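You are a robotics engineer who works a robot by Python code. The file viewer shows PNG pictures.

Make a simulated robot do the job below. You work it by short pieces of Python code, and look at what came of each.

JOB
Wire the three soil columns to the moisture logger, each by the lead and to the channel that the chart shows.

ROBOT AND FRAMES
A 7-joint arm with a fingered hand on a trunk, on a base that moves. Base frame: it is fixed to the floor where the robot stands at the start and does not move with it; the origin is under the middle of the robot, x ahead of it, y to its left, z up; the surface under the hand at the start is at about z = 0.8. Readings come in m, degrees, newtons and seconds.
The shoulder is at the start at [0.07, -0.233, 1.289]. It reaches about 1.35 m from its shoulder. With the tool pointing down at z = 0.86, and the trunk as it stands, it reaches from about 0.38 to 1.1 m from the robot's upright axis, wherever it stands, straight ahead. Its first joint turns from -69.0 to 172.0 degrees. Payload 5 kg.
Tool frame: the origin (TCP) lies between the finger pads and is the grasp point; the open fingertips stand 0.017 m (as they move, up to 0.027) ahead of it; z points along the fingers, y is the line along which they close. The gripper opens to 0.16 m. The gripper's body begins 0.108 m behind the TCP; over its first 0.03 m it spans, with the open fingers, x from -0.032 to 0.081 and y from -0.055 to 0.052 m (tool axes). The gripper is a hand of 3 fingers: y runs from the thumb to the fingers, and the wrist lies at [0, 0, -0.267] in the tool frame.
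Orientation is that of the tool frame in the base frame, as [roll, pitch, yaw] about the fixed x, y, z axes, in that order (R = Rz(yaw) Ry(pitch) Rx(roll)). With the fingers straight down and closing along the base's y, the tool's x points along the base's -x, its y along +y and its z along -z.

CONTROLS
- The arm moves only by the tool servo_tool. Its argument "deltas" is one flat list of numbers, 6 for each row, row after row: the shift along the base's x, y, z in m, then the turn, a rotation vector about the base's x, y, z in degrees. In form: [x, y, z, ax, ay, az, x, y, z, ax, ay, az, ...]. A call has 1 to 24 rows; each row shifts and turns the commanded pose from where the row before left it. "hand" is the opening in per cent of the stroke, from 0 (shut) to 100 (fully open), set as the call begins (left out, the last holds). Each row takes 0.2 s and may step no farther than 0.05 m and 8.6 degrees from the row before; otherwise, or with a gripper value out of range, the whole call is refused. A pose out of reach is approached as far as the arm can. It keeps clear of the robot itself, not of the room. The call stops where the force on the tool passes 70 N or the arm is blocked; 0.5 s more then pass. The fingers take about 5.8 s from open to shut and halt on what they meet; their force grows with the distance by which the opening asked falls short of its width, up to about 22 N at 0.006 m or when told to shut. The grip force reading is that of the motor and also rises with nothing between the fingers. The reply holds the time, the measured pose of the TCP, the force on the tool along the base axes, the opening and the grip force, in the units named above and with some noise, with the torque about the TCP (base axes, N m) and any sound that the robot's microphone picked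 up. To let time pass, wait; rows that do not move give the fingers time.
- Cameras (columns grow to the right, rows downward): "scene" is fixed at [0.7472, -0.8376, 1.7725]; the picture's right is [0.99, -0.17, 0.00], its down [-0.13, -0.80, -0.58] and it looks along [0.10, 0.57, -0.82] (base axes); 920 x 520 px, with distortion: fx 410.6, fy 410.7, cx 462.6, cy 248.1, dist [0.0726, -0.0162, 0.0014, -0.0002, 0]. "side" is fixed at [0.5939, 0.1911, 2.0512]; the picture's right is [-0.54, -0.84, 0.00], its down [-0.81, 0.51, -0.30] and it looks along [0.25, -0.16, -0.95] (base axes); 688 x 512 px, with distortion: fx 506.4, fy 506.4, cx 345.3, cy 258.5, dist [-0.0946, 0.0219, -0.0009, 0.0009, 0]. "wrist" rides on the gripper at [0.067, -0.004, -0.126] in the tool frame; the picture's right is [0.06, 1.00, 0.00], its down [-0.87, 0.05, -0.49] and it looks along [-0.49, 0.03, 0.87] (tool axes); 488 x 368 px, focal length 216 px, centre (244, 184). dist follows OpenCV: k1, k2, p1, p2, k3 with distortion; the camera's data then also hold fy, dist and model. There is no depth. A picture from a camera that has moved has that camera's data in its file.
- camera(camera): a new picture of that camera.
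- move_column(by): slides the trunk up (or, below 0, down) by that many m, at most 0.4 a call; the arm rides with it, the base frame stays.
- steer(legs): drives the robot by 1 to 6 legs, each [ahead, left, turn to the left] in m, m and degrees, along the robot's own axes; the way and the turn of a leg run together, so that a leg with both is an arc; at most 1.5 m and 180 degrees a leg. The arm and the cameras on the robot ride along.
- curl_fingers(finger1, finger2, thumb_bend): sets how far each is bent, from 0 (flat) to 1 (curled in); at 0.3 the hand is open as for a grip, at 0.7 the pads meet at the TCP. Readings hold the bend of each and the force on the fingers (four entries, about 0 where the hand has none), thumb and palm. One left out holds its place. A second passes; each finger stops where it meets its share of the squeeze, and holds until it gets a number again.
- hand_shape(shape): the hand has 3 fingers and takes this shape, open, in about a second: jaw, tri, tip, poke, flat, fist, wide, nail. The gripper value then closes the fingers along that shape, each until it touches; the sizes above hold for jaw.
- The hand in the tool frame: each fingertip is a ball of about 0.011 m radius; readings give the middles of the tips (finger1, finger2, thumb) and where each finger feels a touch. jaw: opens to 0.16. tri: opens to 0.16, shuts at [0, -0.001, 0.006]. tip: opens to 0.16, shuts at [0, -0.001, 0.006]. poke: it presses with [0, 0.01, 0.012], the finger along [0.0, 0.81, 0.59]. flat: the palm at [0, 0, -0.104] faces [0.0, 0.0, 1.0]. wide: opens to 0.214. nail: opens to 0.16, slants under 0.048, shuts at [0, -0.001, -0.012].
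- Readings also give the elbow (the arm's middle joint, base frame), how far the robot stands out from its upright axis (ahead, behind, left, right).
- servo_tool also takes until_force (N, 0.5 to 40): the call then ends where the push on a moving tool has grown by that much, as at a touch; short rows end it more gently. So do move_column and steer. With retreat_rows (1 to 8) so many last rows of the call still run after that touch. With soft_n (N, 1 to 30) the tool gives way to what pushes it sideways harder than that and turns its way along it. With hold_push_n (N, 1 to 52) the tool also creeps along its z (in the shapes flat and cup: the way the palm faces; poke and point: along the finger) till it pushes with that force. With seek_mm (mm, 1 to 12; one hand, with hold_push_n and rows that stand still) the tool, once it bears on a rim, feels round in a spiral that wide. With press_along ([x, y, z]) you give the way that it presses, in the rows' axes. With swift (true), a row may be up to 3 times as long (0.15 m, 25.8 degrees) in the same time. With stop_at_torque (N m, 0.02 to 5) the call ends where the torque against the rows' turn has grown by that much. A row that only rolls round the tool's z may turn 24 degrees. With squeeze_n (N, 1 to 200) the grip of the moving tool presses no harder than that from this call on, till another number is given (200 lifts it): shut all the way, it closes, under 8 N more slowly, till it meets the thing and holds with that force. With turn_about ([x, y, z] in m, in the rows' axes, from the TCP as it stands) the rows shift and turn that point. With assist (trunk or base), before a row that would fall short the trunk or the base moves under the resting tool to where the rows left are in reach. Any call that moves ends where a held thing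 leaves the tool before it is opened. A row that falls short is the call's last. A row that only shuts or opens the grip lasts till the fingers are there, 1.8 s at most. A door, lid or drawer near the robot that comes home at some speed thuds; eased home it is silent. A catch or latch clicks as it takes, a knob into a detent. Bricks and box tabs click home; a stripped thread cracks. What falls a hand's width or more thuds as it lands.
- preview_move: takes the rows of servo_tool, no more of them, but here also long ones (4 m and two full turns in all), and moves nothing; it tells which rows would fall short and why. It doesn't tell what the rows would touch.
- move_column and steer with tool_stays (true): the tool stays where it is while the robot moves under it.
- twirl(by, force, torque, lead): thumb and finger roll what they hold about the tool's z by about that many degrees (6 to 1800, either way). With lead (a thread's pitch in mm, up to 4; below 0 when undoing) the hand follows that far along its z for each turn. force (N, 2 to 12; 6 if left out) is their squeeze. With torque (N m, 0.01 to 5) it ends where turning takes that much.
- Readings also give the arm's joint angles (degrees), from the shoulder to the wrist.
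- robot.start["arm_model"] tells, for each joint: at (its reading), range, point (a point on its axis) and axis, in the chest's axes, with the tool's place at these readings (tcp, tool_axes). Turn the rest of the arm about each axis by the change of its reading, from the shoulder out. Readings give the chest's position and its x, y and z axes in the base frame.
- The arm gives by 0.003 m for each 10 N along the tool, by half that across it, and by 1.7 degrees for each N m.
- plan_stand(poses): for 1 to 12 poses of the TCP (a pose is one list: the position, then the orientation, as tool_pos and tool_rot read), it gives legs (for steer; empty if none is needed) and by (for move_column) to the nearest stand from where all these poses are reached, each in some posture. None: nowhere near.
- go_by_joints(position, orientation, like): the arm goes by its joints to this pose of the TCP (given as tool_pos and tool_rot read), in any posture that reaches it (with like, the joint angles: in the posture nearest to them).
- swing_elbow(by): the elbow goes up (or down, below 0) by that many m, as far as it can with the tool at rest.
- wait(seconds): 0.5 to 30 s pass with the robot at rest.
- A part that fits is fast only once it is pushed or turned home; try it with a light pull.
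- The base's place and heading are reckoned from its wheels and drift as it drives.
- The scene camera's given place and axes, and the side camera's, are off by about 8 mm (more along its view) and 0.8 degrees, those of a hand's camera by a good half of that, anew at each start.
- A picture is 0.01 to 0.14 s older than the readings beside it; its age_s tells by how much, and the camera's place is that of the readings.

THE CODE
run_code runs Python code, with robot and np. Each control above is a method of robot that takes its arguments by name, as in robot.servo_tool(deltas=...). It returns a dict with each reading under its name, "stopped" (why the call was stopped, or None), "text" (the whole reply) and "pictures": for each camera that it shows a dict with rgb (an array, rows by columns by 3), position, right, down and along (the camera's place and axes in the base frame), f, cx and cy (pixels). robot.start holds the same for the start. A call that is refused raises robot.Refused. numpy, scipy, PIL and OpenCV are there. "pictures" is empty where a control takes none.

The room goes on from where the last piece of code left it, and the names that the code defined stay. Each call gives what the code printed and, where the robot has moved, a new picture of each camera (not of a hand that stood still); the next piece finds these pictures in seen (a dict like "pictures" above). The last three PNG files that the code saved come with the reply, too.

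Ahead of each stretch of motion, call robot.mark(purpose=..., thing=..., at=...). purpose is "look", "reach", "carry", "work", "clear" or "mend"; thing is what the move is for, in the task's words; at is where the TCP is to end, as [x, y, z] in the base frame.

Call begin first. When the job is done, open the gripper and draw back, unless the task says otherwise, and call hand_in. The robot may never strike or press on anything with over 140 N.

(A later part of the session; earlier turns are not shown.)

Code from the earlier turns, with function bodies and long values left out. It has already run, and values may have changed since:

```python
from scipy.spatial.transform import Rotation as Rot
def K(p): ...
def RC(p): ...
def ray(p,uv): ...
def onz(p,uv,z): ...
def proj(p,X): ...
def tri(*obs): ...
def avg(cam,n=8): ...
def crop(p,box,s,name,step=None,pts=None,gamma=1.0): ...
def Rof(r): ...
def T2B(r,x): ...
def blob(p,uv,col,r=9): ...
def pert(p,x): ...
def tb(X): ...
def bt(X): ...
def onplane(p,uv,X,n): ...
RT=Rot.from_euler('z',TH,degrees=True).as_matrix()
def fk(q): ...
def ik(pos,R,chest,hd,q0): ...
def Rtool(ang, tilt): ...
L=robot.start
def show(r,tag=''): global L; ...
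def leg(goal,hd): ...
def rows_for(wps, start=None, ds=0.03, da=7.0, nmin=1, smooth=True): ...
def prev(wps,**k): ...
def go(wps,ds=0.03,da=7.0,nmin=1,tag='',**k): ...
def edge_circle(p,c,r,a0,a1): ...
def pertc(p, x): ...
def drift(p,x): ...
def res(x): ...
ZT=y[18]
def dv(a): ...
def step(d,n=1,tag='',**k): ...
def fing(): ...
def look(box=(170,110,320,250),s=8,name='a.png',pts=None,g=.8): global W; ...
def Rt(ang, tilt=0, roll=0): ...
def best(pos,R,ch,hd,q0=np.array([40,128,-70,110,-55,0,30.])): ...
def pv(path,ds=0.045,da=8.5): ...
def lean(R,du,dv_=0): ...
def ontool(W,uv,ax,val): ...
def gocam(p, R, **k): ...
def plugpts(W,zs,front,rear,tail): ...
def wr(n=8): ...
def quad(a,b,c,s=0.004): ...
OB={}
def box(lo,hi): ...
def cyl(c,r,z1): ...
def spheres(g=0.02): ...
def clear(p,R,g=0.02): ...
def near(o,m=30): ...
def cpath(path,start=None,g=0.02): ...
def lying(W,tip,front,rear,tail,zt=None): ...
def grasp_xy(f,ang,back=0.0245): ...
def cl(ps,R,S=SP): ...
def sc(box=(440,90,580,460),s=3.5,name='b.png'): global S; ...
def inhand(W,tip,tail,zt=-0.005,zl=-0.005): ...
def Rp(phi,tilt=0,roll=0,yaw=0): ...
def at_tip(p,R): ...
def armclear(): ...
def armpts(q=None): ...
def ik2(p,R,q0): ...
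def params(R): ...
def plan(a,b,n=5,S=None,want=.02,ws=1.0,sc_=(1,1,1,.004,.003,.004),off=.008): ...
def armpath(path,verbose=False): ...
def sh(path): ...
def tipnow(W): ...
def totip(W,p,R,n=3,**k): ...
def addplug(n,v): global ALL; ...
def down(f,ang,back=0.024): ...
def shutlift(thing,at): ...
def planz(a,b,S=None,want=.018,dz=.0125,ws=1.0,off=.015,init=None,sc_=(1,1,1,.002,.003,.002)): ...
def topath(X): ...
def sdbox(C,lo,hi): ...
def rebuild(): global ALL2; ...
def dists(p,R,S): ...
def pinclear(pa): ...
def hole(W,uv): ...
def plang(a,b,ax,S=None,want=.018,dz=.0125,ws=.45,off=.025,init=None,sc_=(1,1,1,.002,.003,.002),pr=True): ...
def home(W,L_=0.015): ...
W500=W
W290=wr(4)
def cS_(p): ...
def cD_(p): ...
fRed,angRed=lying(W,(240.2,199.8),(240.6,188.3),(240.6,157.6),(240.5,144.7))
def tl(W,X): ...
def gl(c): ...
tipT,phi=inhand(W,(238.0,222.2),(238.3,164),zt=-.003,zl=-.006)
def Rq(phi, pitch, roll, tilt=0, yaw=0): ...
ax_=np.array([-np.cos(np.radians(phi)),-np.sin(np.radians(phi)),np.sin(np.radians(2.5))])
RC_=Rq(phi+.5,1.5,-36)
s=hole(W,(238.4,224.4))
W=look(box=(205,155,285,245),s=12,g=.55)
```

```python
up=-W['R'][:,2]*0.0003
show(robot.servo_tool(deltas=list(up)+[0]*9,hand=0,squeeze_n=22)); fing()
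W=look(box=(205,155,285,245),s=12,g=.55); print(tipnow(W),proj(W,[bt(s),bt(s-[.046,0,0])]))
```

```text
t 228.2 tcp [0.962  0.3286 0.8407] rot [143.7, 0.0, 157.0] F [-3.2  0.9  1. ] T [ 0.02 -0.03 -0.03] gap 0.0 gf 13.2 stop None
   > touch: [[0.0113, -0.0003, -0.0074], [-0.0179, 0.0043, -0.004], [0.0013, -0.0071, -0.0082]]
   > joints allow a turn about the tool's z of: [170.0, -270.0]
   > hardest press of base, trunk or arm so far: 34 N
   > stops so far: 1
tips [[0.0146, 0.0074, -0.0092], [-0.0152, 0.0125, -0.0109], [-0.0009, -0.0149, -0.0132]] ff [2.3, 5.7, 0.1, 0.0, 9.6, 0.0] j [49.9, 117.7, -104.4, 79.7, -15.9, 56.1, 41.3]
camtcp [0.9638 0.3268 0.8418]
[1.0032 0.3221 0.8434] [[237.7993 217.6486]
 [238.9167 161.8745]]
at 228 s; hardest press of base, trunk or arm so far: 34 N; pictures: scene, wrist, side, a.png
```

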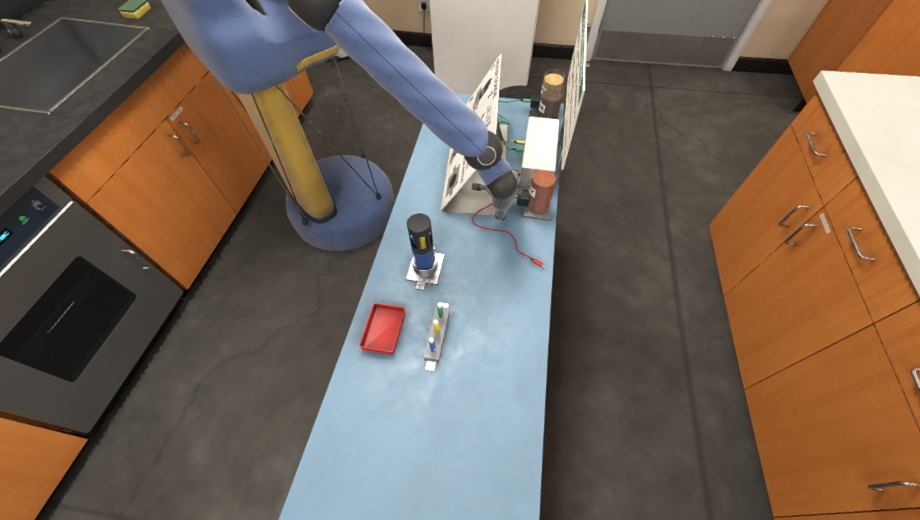

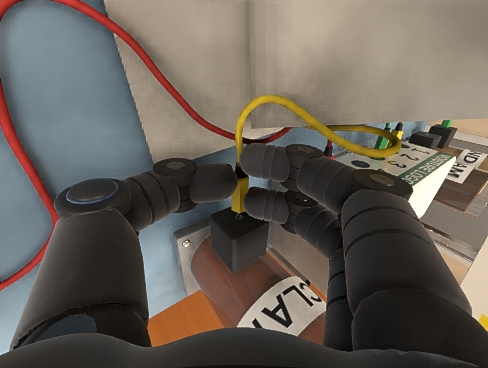

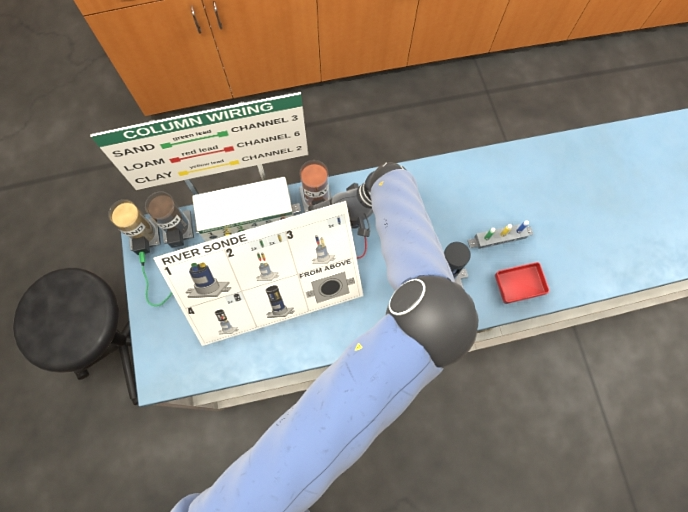

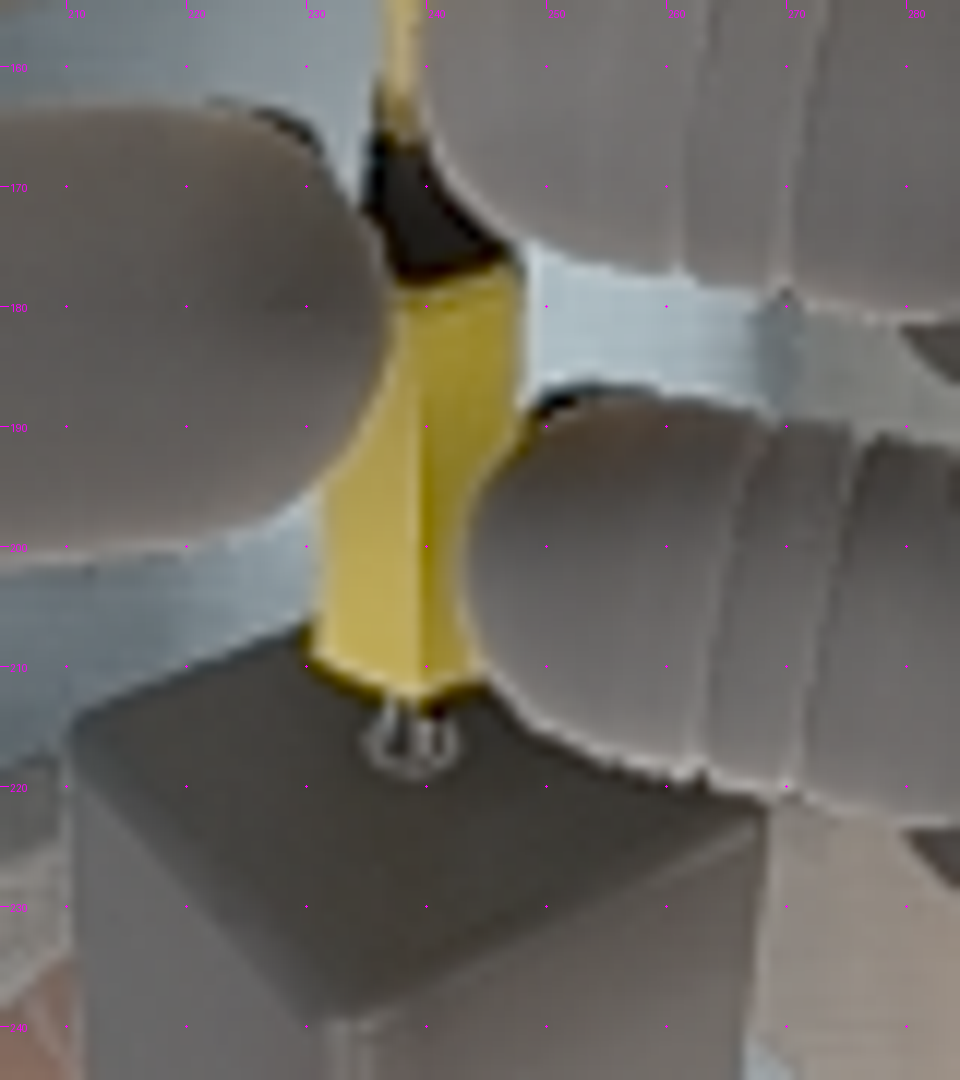

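```python
show(robot.servo_tool(deltas=[0]*12)); fing()
if L['grip_force']>15:
    step([0.014,0,0],9,until_force=24); fing()
W=look(box=(205,155,285,245),s=12,g=.55); print(tipnow(W),proj(W,[bt(s),bt(s-[.036,0,0])]))
```

```text
t 229.0 tcp [0.9621 0.3287 0.8407] rot [143.7, 0.0, 157.0] F [-4.2  0.2  0.3] T [ 0.   -0.03 -0.01] gap 0.0 gf 19.9 stop None
   > mean force: [-3.72, 1.37, 0.61]
   > touch: [[0.0111, -0.0001, -0.0069], [-0.0191, 0.0043, -0.0039], [-0.0005, -0.007, -0.007]]
   > joints allow a turn about the tool's z of: [170.0, -270.0]
   > hardest press of base, trunk or arm so far: 34 N
   > stops so far: 1
tips [[0.0149, 0.0072, -0.0103], [-0.0152, 0.0125, -0.0109], [-0.0009, -0.0149, -0.0132]] ff [4.3, 7.9, 0.1, 0.0, 15.0, 0.1] j [49.9, 117.7, -104.4, 79.7, -15.9, 56.1, 41.3]
 t 231.0 tcp [0.9733 0.3309 0.8395] rot [143.7, -0.1, 157.0] F [-16.6   1.4   0. ] T [-0.01 -0.1   0.  ] gap 0.0 gf 22.0 stop None
   > touch: [[0.0111, 0.0013, -0.0066], [-0.0195, 0.0034, -0.0041], [0.0, -0.0064, -0.0059]]
   > joints allow a turn about the tool's z of: [170.0, -270.0]
   > heard: snap
   > hardest press of base, trunk or arm so far: 34 N
   > stops so far: 1
tips [[0.0144, 0.007, -0.0097], [-0.0152, 0.0125, -0.0109], [-0.0007, -0.0136, -0.012]] ff [7.4, 11.7, 0.0, 0.0, 21.1, 0.1] j [49.7, 116.7, -104.0, 78.1, -16.2, 56.9, 41.5]
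camtcp [0.973  0.3272 0.8411]
[1.0125 0.3225 0.8425] [[238.0995 208.548 ]
 [238.9672 163.45  ]]
at 231 s; hardest press of base, trunk or arm so far: 34 N; pictures: scene, wrist, side, a.png
```

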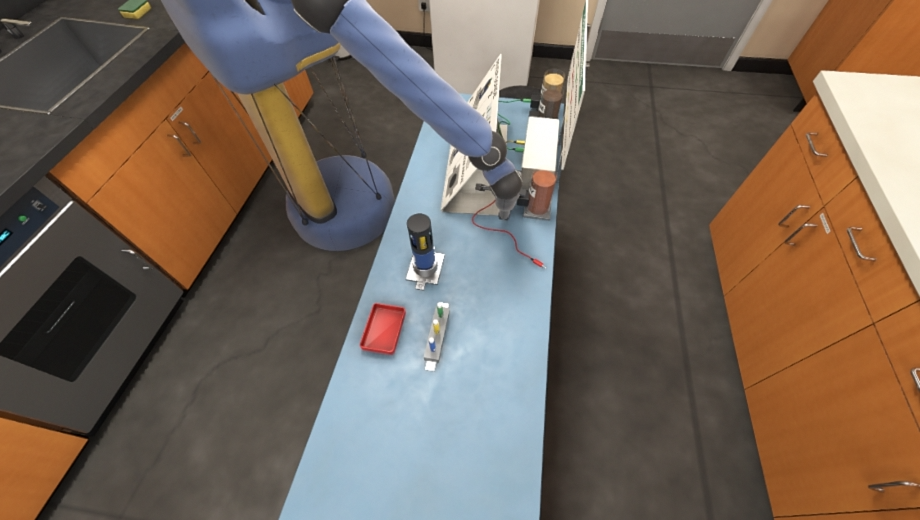

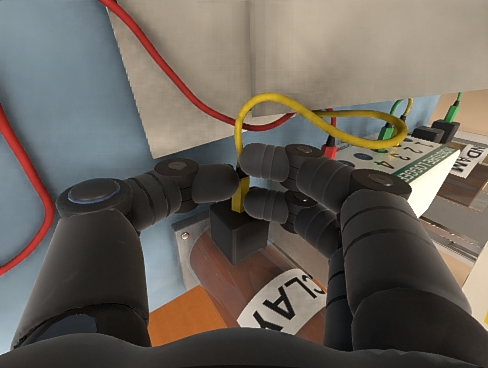

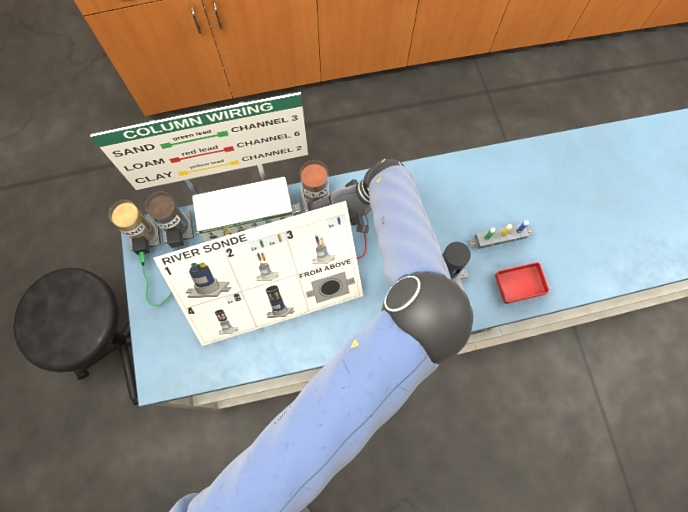

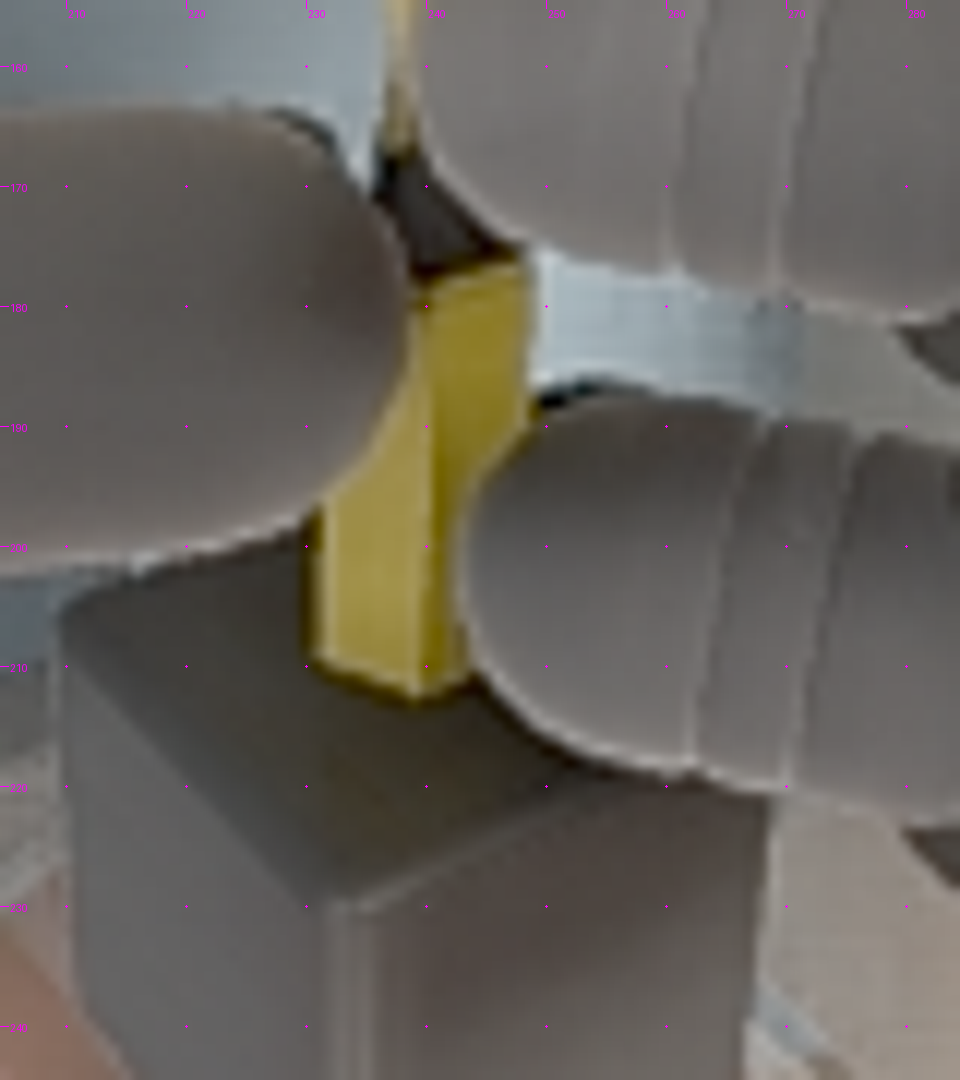

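```python
show(robot.servo_tool(deltas=(list(bt(np.array([-0.0075/3,0,0])))+[0]*3)*3+[0]*12))
print(tb(L['mean force']))
W=look(box=(205,155,285,245),s=12,g=.55)
crop(W,(200,70,440,200),5,'c.png',10,gamma=.7)
```

```text
t 232.1 tcp [0.9725 0.3308 0.841 ] rot [143.7, 0.0, 157.0] F [ 0.8 -1.4 -2. ] T [0.02 0.01 0.01] gap 0.0 gf 21.8 stop None
   > mean force: [-0.18, -1.43, -1.47]
   > touch: [[0.0102, 0.001, -0.0077], [-0.018, 0.0045, -0.0037], [-0.0011, -0.0062, -0.0052]]
   > joints allow a turn about the tool's z of: [170.0, -270.0]
   > hardest press of base, trunk or arm so far: 34 N
   > stops so far: 1
[ 0.3248 -1.4042 -1.47  ]
camtcp [0.9738 0.3279 0.8423]
at 232 s; hardest press of base, trunk or arm so far: 34 N; pictures: scene, wrist, side, a.png, c.png
```

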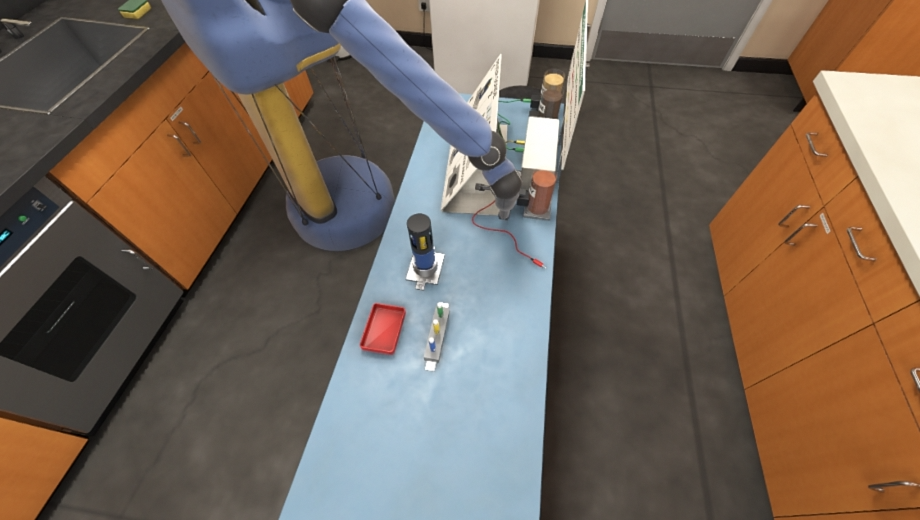

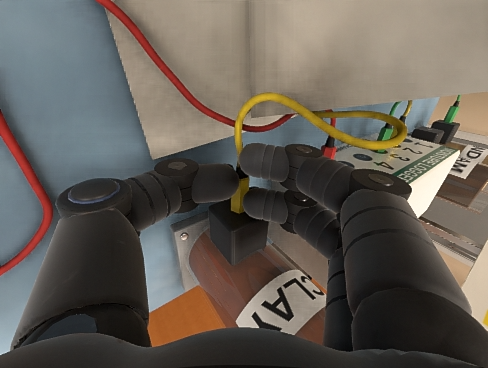

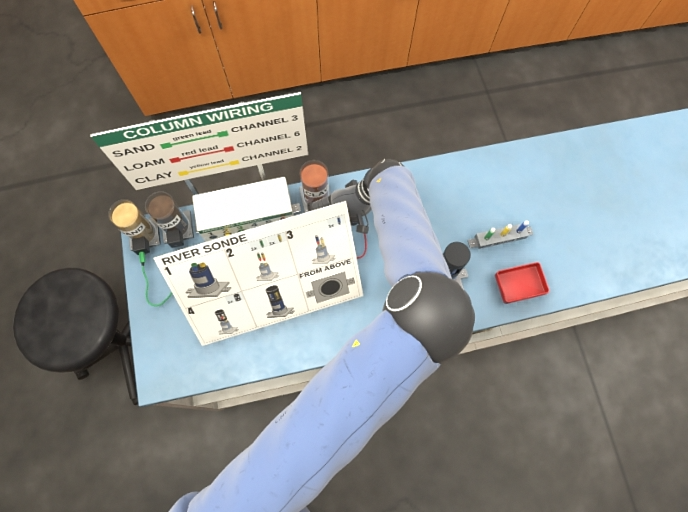

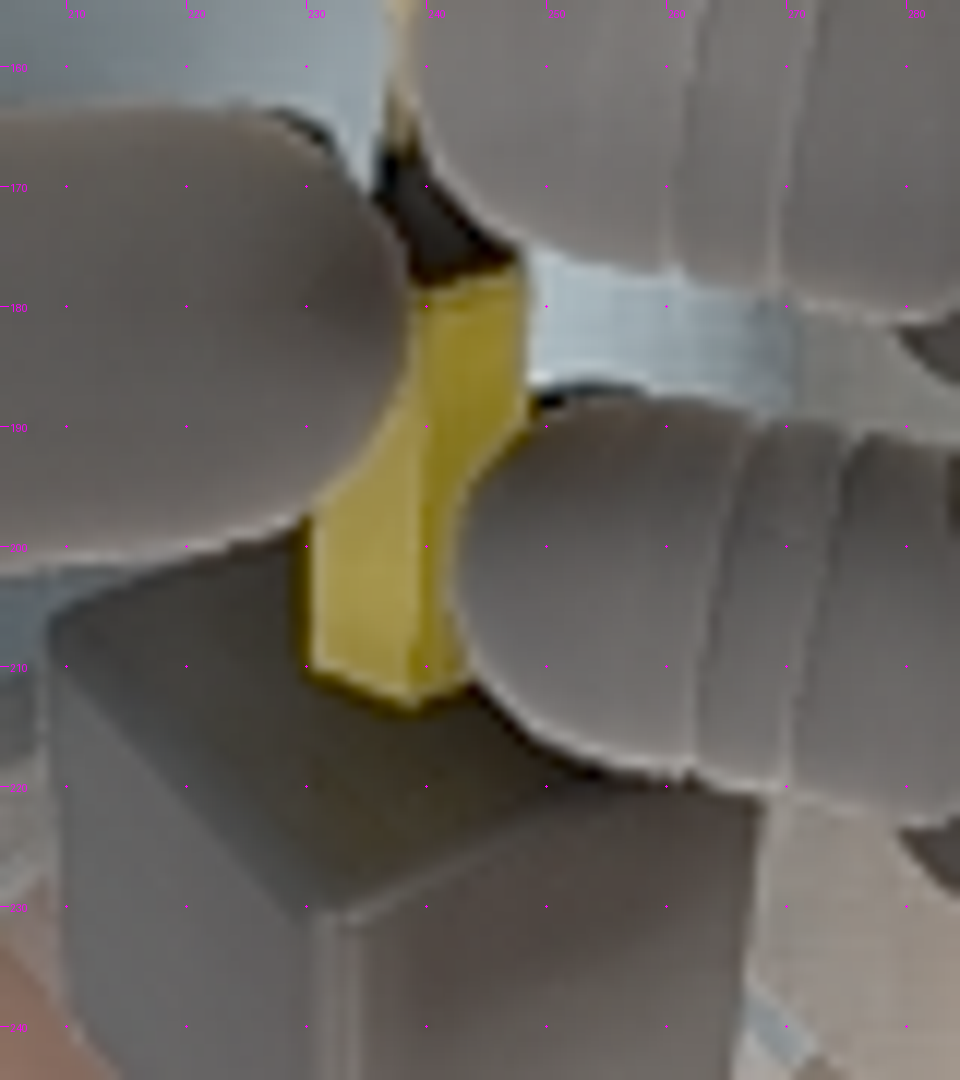

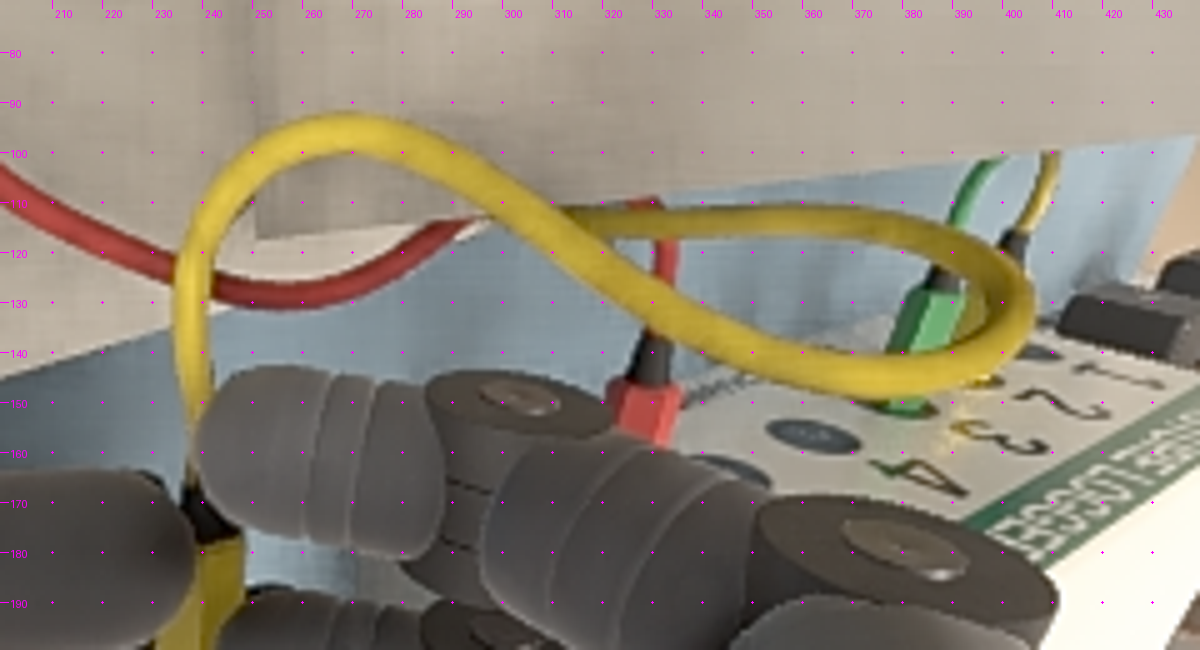

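```python
Wc1=W
show(robot.servo_tool(deltas=list(bt(np.array([-0.0016,0,0])))+[0]*3+[0]*12))
Fm=tb(L['mean force']); print(Fm)
addplug('pclay',.3228)
gR=grasp_xy(fRed,angRed)
pa=[((.969,.316,.862),Rq(-2.5,1.5,-36)),((.974,.255,.885),Rt(-7,0,-24)),((1.025,.175,.875),Rt(-18,0,-8)),((gR[0],gR[1]+.002,.838),Rt(angRed+4))]
cpath(pa); armpath(pa); ok=pv(pa)
if Fm[0]>2 and tb(L['tool_pos'])[0]>.9705 and ok:
    robot.mark(purpose='clear',thing='yellow lead plug in the clay column',at=bt(pa[1][0]).tolist())
    show(robot.servo_tool(deltas=list(bt(np.array([0.001,0,0])))+[0]*3,hand=14)); fing()
    go(pa[:2],ds=.012,da=4)
    W=look(box=(200,40,440,240),s=5)
    S=sc(box=(450,130,560,250),s=9)
```

```text
t 232.8 tcp [0.9721 0.3316 0.8405] rot [143.7, 0.1, 157.0] F [ 7.6 -1.3 -2. ] T [-0.01  0.07  0.03] gap 0.0 gf 22.0 stop None
   > mean force: [5.8, -4.02, -1.71]
   > touch: [[0.0097, 0.0008, -0.007], [-0.0186, 0.0029, -0.0055], [-0.002, -0.0067, -0.0062]]
   > joints allow a turn about the tool's z of: [170.0, -270.0]
   > hardest press of base, trunk or arm so far: 34 N
   > stops so far: 1
[ 6.8314 -1.77   -1.71  ]
   sign (16, 'cam', [0.972, 0.332, 0.84])
   g1 (19, 'finger', [0.972, 0.332, 0.84])
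   logger (28, 'finger', [0.972, 0.332, 0.84])
   clay (2, 'finger', [0.972, 0.332, 0.84])
   base (5, 'thumb', [0.972, 0.332, 0.84])
   pclay (-1, 'thumb', [0.972, 0.332, 0.84])
   table (9, 'thumb', [0.972, 0.332, 0.84])
forearm axis to (chart,sign): [144 108] end q [ 18. 106. -83.  54. -37.  46.  49.]
every row is in reach
 t 234.8 tcp [0.9715 0.3301 0.8406] rot [143.7, 0.0, 157.0] F [ 0.2  0.2 -0.2] T [ 0.   -0.01  0.  ] gap 0.0219 gf 0.1 stop None
   > joints allow a turn about the tool's z of: [170.0, -270.0]
   > hardest press of base, trunk or arm so far: 34 N
   > stops so far: 1
tips [[0.0148, 0.0226, -0.0118], [-0.0153, 0.0222, -0.0118], [0.0001, -0.023, -0.013]] ff [0.1, 0.0, 0.0, 0.0, 0.0, 0.0] j [49.7, 117.2, -103.9, 79.0, -16.2, 56.4, 41.5]
 t 237.0 tcp [0.9742 0.2549 0.8851] rot [156.2, -0.3, 152.5] F [ 0.5  0.6 -0.1] T [-0.   -0.02  0.  ] gap 0.0224 gf 0.0 stop None
   > joints allow a turn about the tool's z of: [160.0, -270.0]
   > hardest press of base, trunk or arm so far: 34 N
   > stops so far: 1
camtcp [0.9739 0.2523 0.8876]
at 237 s; hardest press of base, trunk or arm so far: 34 N; pictures: scene, wrist, side, a.png, b.png
```

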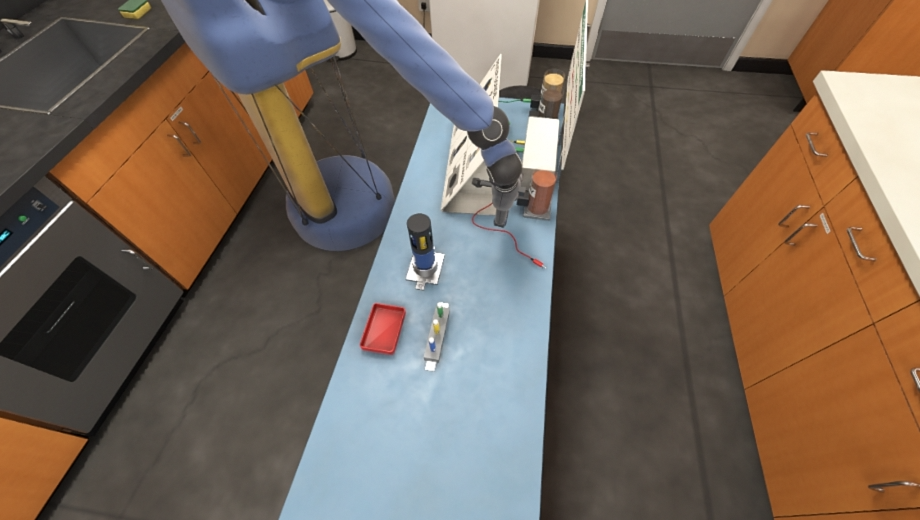

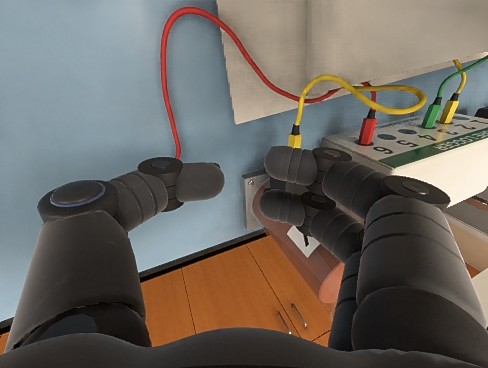

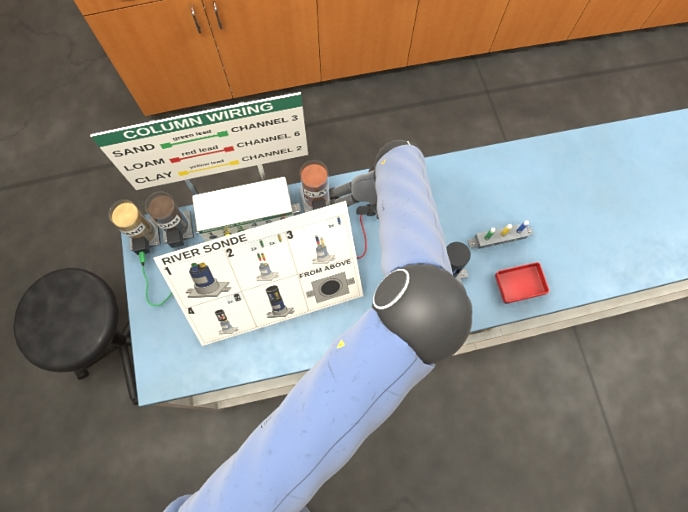

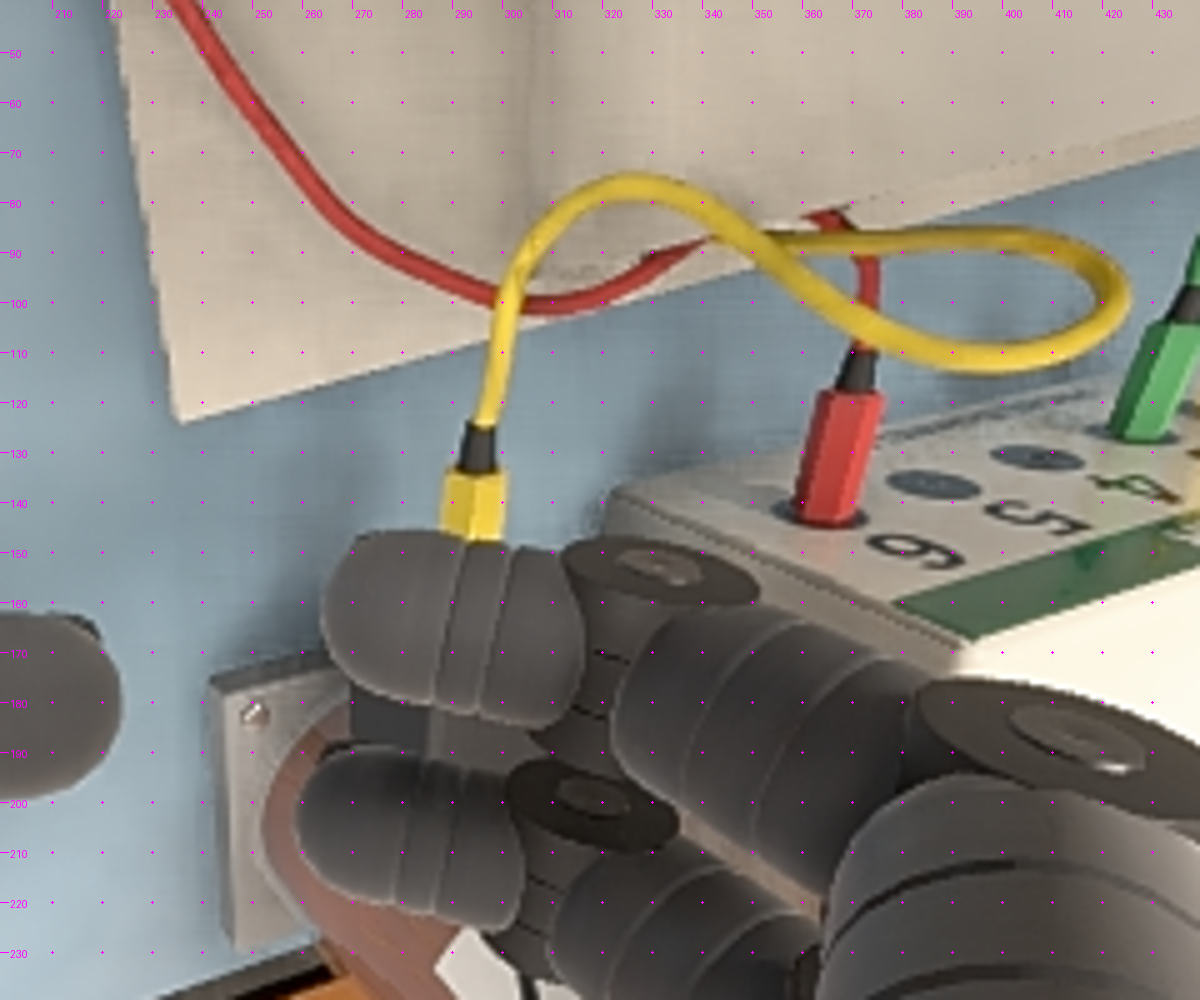

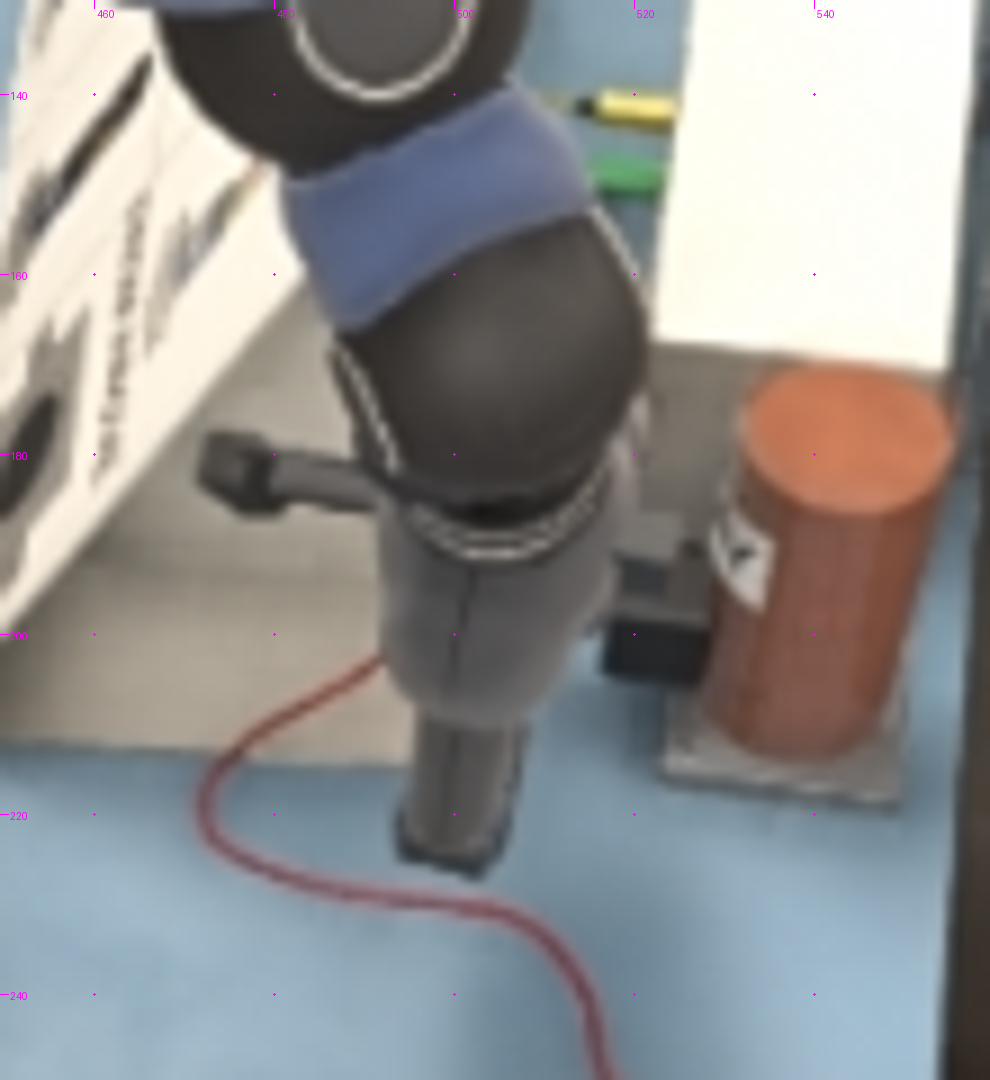

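```python
Wc2=W
robot.mark(purpose='reach',thing='free plug of the red lead',at=bt([gR[0],gR[1],ZT+.002]).tolist())
go(pa[2:],ds=.022,da=6)
W=look()
S=sc(box=(450,90,570,280),s=6)
```

```text
t 239.2 tcp [1.0717 0.1347 0.8385] rot [180.0, 0.1, 134.4] F [-0.3  0.5  0.6] T [-0.03 -0.   -0.02] gap 0.0224 gf 0.1 stop None
   > joints allow a turn about the tool's z of: [150.0, -300.0]
   > hardest press of base, trunk or arm so far: 34 N
   > stops so far: 1
camtcp [1.0725 0.1331 0.8396]
at 239 s; hardest press of base, trunk or arm so far: 34 N; pictures: scene, wrist, side, a.png, b.png
```

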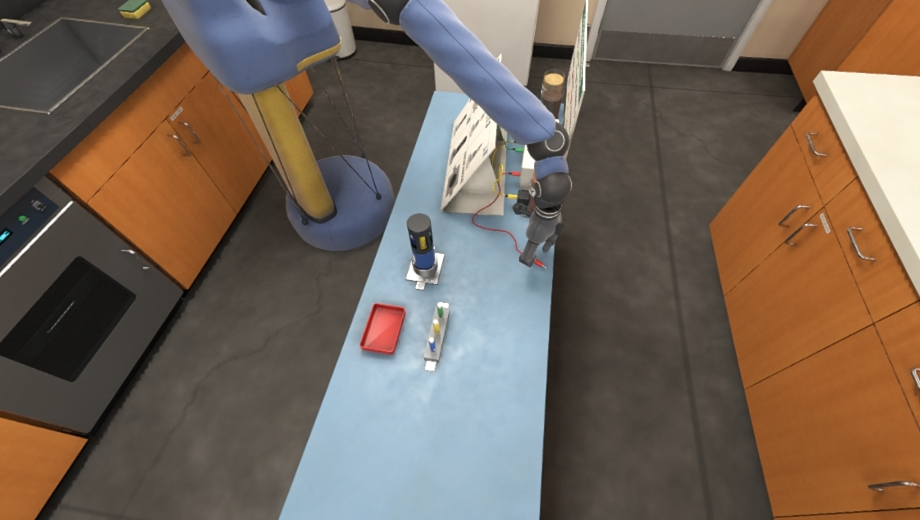

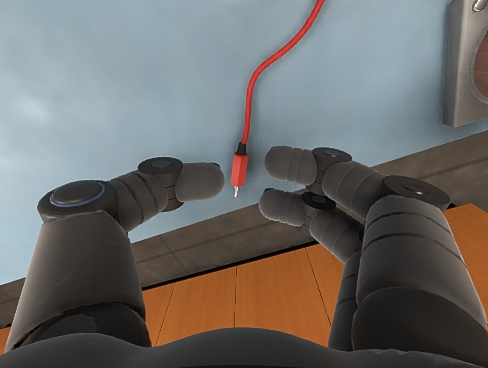

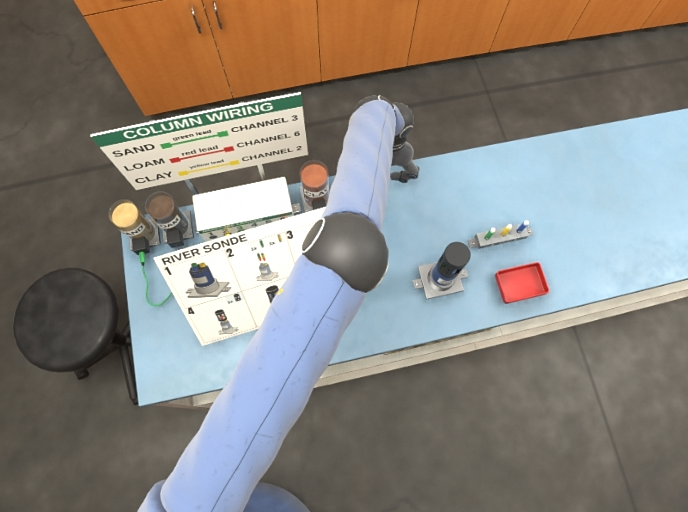

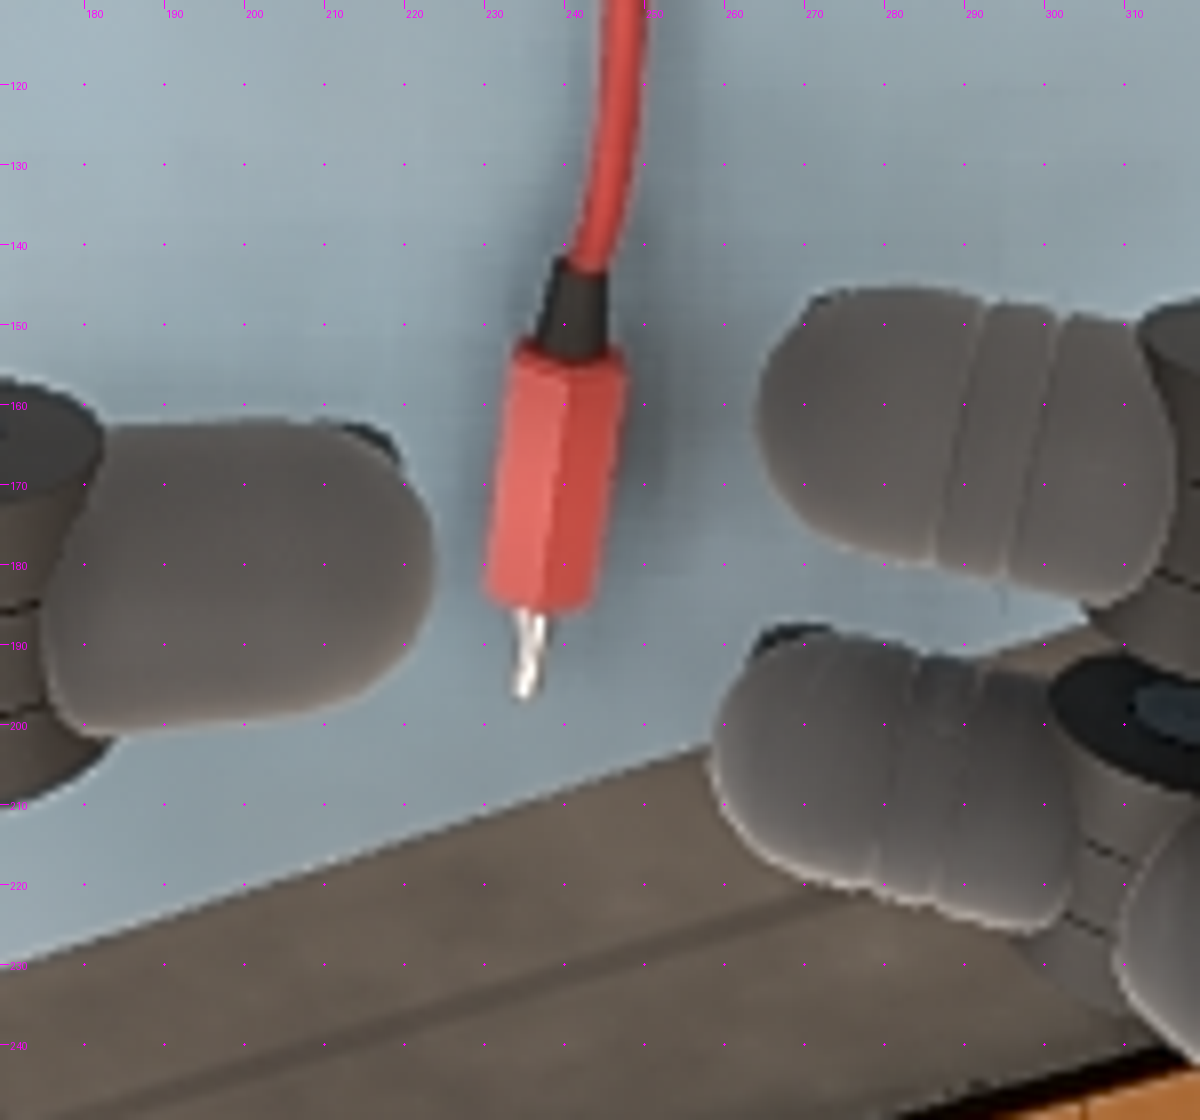

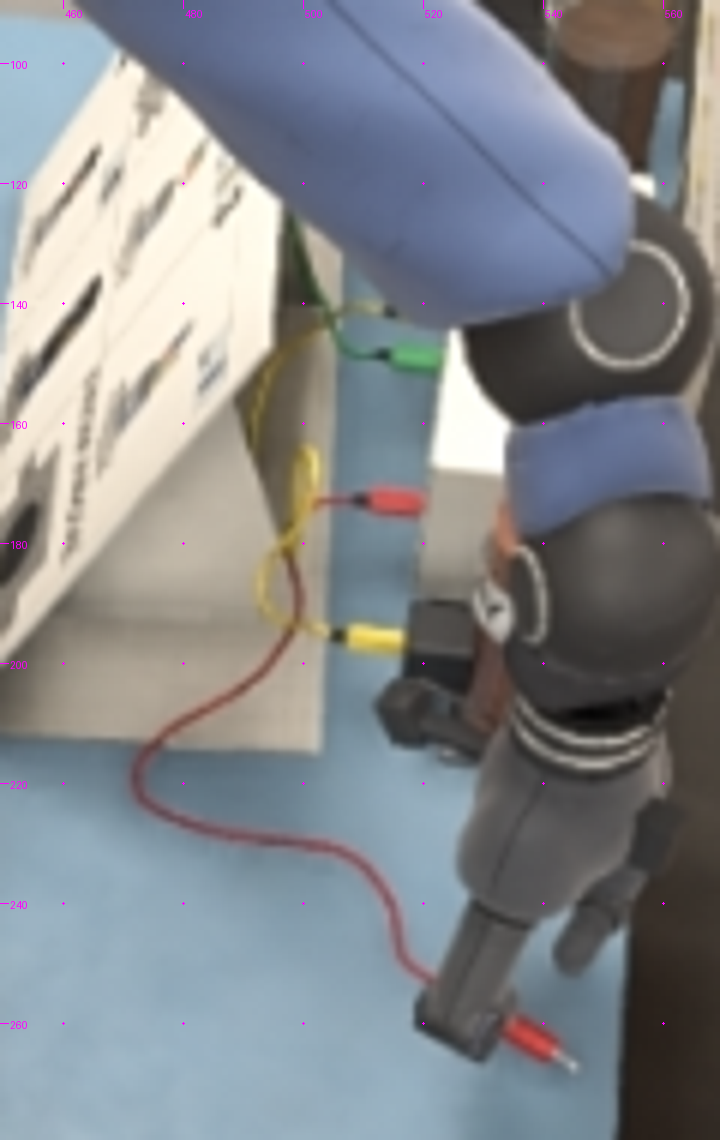

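```python
f,ang=lying(W,(234.8,196.8),(236.8,185.8),(240.3,155.3),(242.3,142.3))
for a_,b_,c_ in [((326,76.5),(269,95.5),(493,187)),((423,98),(403,128),(500.5,164))]:
    print(tb(tri((Wc2,a_),(S,c_))[0]),tb(tri((Wc2,a_),(Wc1,b_))[0]))
pts=[(498,184),(499.3,192),(494,201),(484,208),(475,213),(472,220),(476,226),(488,229),(505,231),(512,237),(515.5,246),(520,252),(528,257)]
P_=np.array([tb(onz(S,uv,ZT+.004)) for uv in pts]); print(P_.round(3),np.linalg.norm(np.diff(P_,axis=0),axis=1).cumsum())
g1=OB['g1']
for z_ in (.81,.84,.87,.9,.93,.96,.99,1.02,1.05):
    m_=abs(g1[:,2]-z_)<.004; sg=OB['sign']; k_=(abs(sg[:,2]-z_)<.004)&(abs(sg[:,1]-.36)<.006)
    print(z_,g1[m_][g1[m_,0].argmax()] if m_.any() else None, sg[k_,0].max() if k_.any() else None)
down(f,ang+4,.0252)
shutlift('free plug of the red lead, to the loam column',[.955,.704,.84])
W=look()
```

```text
len 0.0507 0.0272 front [1.092  0.1193 0.8091] ang -29.15027061111526
[0.9244 0.344  0.8525] [0.9263 0.3531 0.8383]
[0.9381 0.3897 0.9055] [0.9396 0.401  0.8994]
[[0.935 0.402 0.807]
 [0.943 0.369 0.807]
 [0.932 0.329 0.807]
 [0.906 0.295 0.807]
 [0.881 0.271 0.807]
 [0.877 0.242 0.807]
 [0.892 0.222 0.807]
 [0.929 0.217 0.807]
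 [0.98  0.218 0.807]
 [1.002 0.2   0.807]
 [1.015 0.169 0.807]
 [1.03  0.151 0.807]
 [1.054 0.138 0.807]] [0.0346 0.0763 0.1189 0.1532 0.182  0.2077 0.2448 0.2952 0.3244 0.3575 0.3812 0.4083]
0.81 [0.9457 0.3666 0.8088] 0.7736550430042631
0.84 [0.9374 0.3659 0.8392] 0.7920963437799465
0.87 [0.9292 0.3652 0.8695] 0.8101809496004213
0.9 [0.9219 0.3646 0.8961] 0.8282655554208961
0.93 [0.9137 0.3639 0.9265] 0.84469745554986
0.96 [0.9054 0.3632 0.9569] 0.8627820613703348
0.99 [0.8972 0.3625 0.9872] 0.8808666671908095
1.02 None 0.8993079679664929
1.05 None 0.9173925737869677
 t 240.2 tcp [1.0687 0.1358 0.8086] rot [179.9, 0.0, 134.4] F [-0.  -0.9  0.4] T [-0.   -0.02 -0.02] gap 0.0224 gf 0.2 stop None
   > joints allow a turn about the tool's z of: [150.0, -300.0]
   > hardest press of base, trunk or arm so far: 34 N
   > stops so far: 1
 t 242.1 tcp [1.0701 0.135  0.798 ] rot [-180.0, 0.0, 134.4] F [ 0.1 -0.2  0.5] T [-0.02 -0.02  0.01] gap 0.0224 gf 0.0 stop stopped in row 6: the force on the tool changed by as much as was asked; the commanded pose now lies on the row's line, as far along as the tool got
   > touch: [-, -, [0.0007, -0.0227, -0.0009]]
   > joints allow a turn about the tool's z of: [150.0, -300.0]
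   > hardest press of base, trunk or arm so far: 34 N
   > stops so far: 1
   > stopped in row 6: the force on the tool changed by as much as was asked; the commanded pose now lies on the row's line, as far along as the tool got
tips [[0.0148, 0.0226, -0.0118], [-0.0153, 0.0222, -0.0118], [0.0001, -0.023, -0.013]] ff [0.0, 0.0, 0.1, 0.1, 0.5, 0.0] j [21.9, 104.2, -87.3, 54.7, -34.8, 43.6, 50.5]
 t 244.4 tcp [1.0698 0.1347 0.798 ] rot [179.9, 0.0, 134.4] F [ 0.2 -1.   1.9] T [ 0.05 -0.    0.02] gap 0.0035 gf 4.4 stop None
   > mean force: [-0.69, -0.29, 2.18]
   > touch: [[0.0146, 0.0065, -0.0022], [-0.0164, 0.0052, -0.0066], [-0.0007, -0.0078, -0.0078]]
   > joints allow a turn about the tool's z of: [150.0, -290.0]
   > hardest press of base, trunk or arm so far: 34 N
   > stops so far: 1
tips [[0.0152, 0.0067, -0.0123], [-0.0146, 0.013, -0.0115], [0.0004, -0.0172, -0.0134]] ff [1.5, 2.6, 0.0, 0.0, 5.8, 0.0] j [22.0, 104.2, -87.5, 54.6, -34.7, 43.6, 50.5]
 t 245.7 tcp [1.0705 0.1344 0.8296] rot [179.9, 0.1, 134.4] F [ 0.6  0.2 -0.5] T [ 0.02 -0.02  0.  ] gap 0.0028 gf 3.8 stop None
   > touch: [[0.0095, -0.0002, -0.0077], [-0.0174, 0.005, -0.005], [-0.0009, -0.0066, -0.0077]]
   > joints allow a turn about the tool's z of: [150.0, -300.0]
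   > hardest press of base, trunk or arm so far: 34 N
   > stops so far: 1
tips [[0.015, 0.007, -0.0108], [-0.0146, 0.013, -0.0115], [0.0004, -0.0157, -0.0133]] ff [0.3, 2.2, 0.1, 0.1, 4.4, 0.1] j [20.7, 106.4, -85.1, 55.9, -36.6, 44.2, 49.5]
camtcp [1.0707 0.1333 0.8318]
at 246 s; hardest press of base, trunk or arm so far: 34 N; pictures: scene, wrist, side, a.png
```

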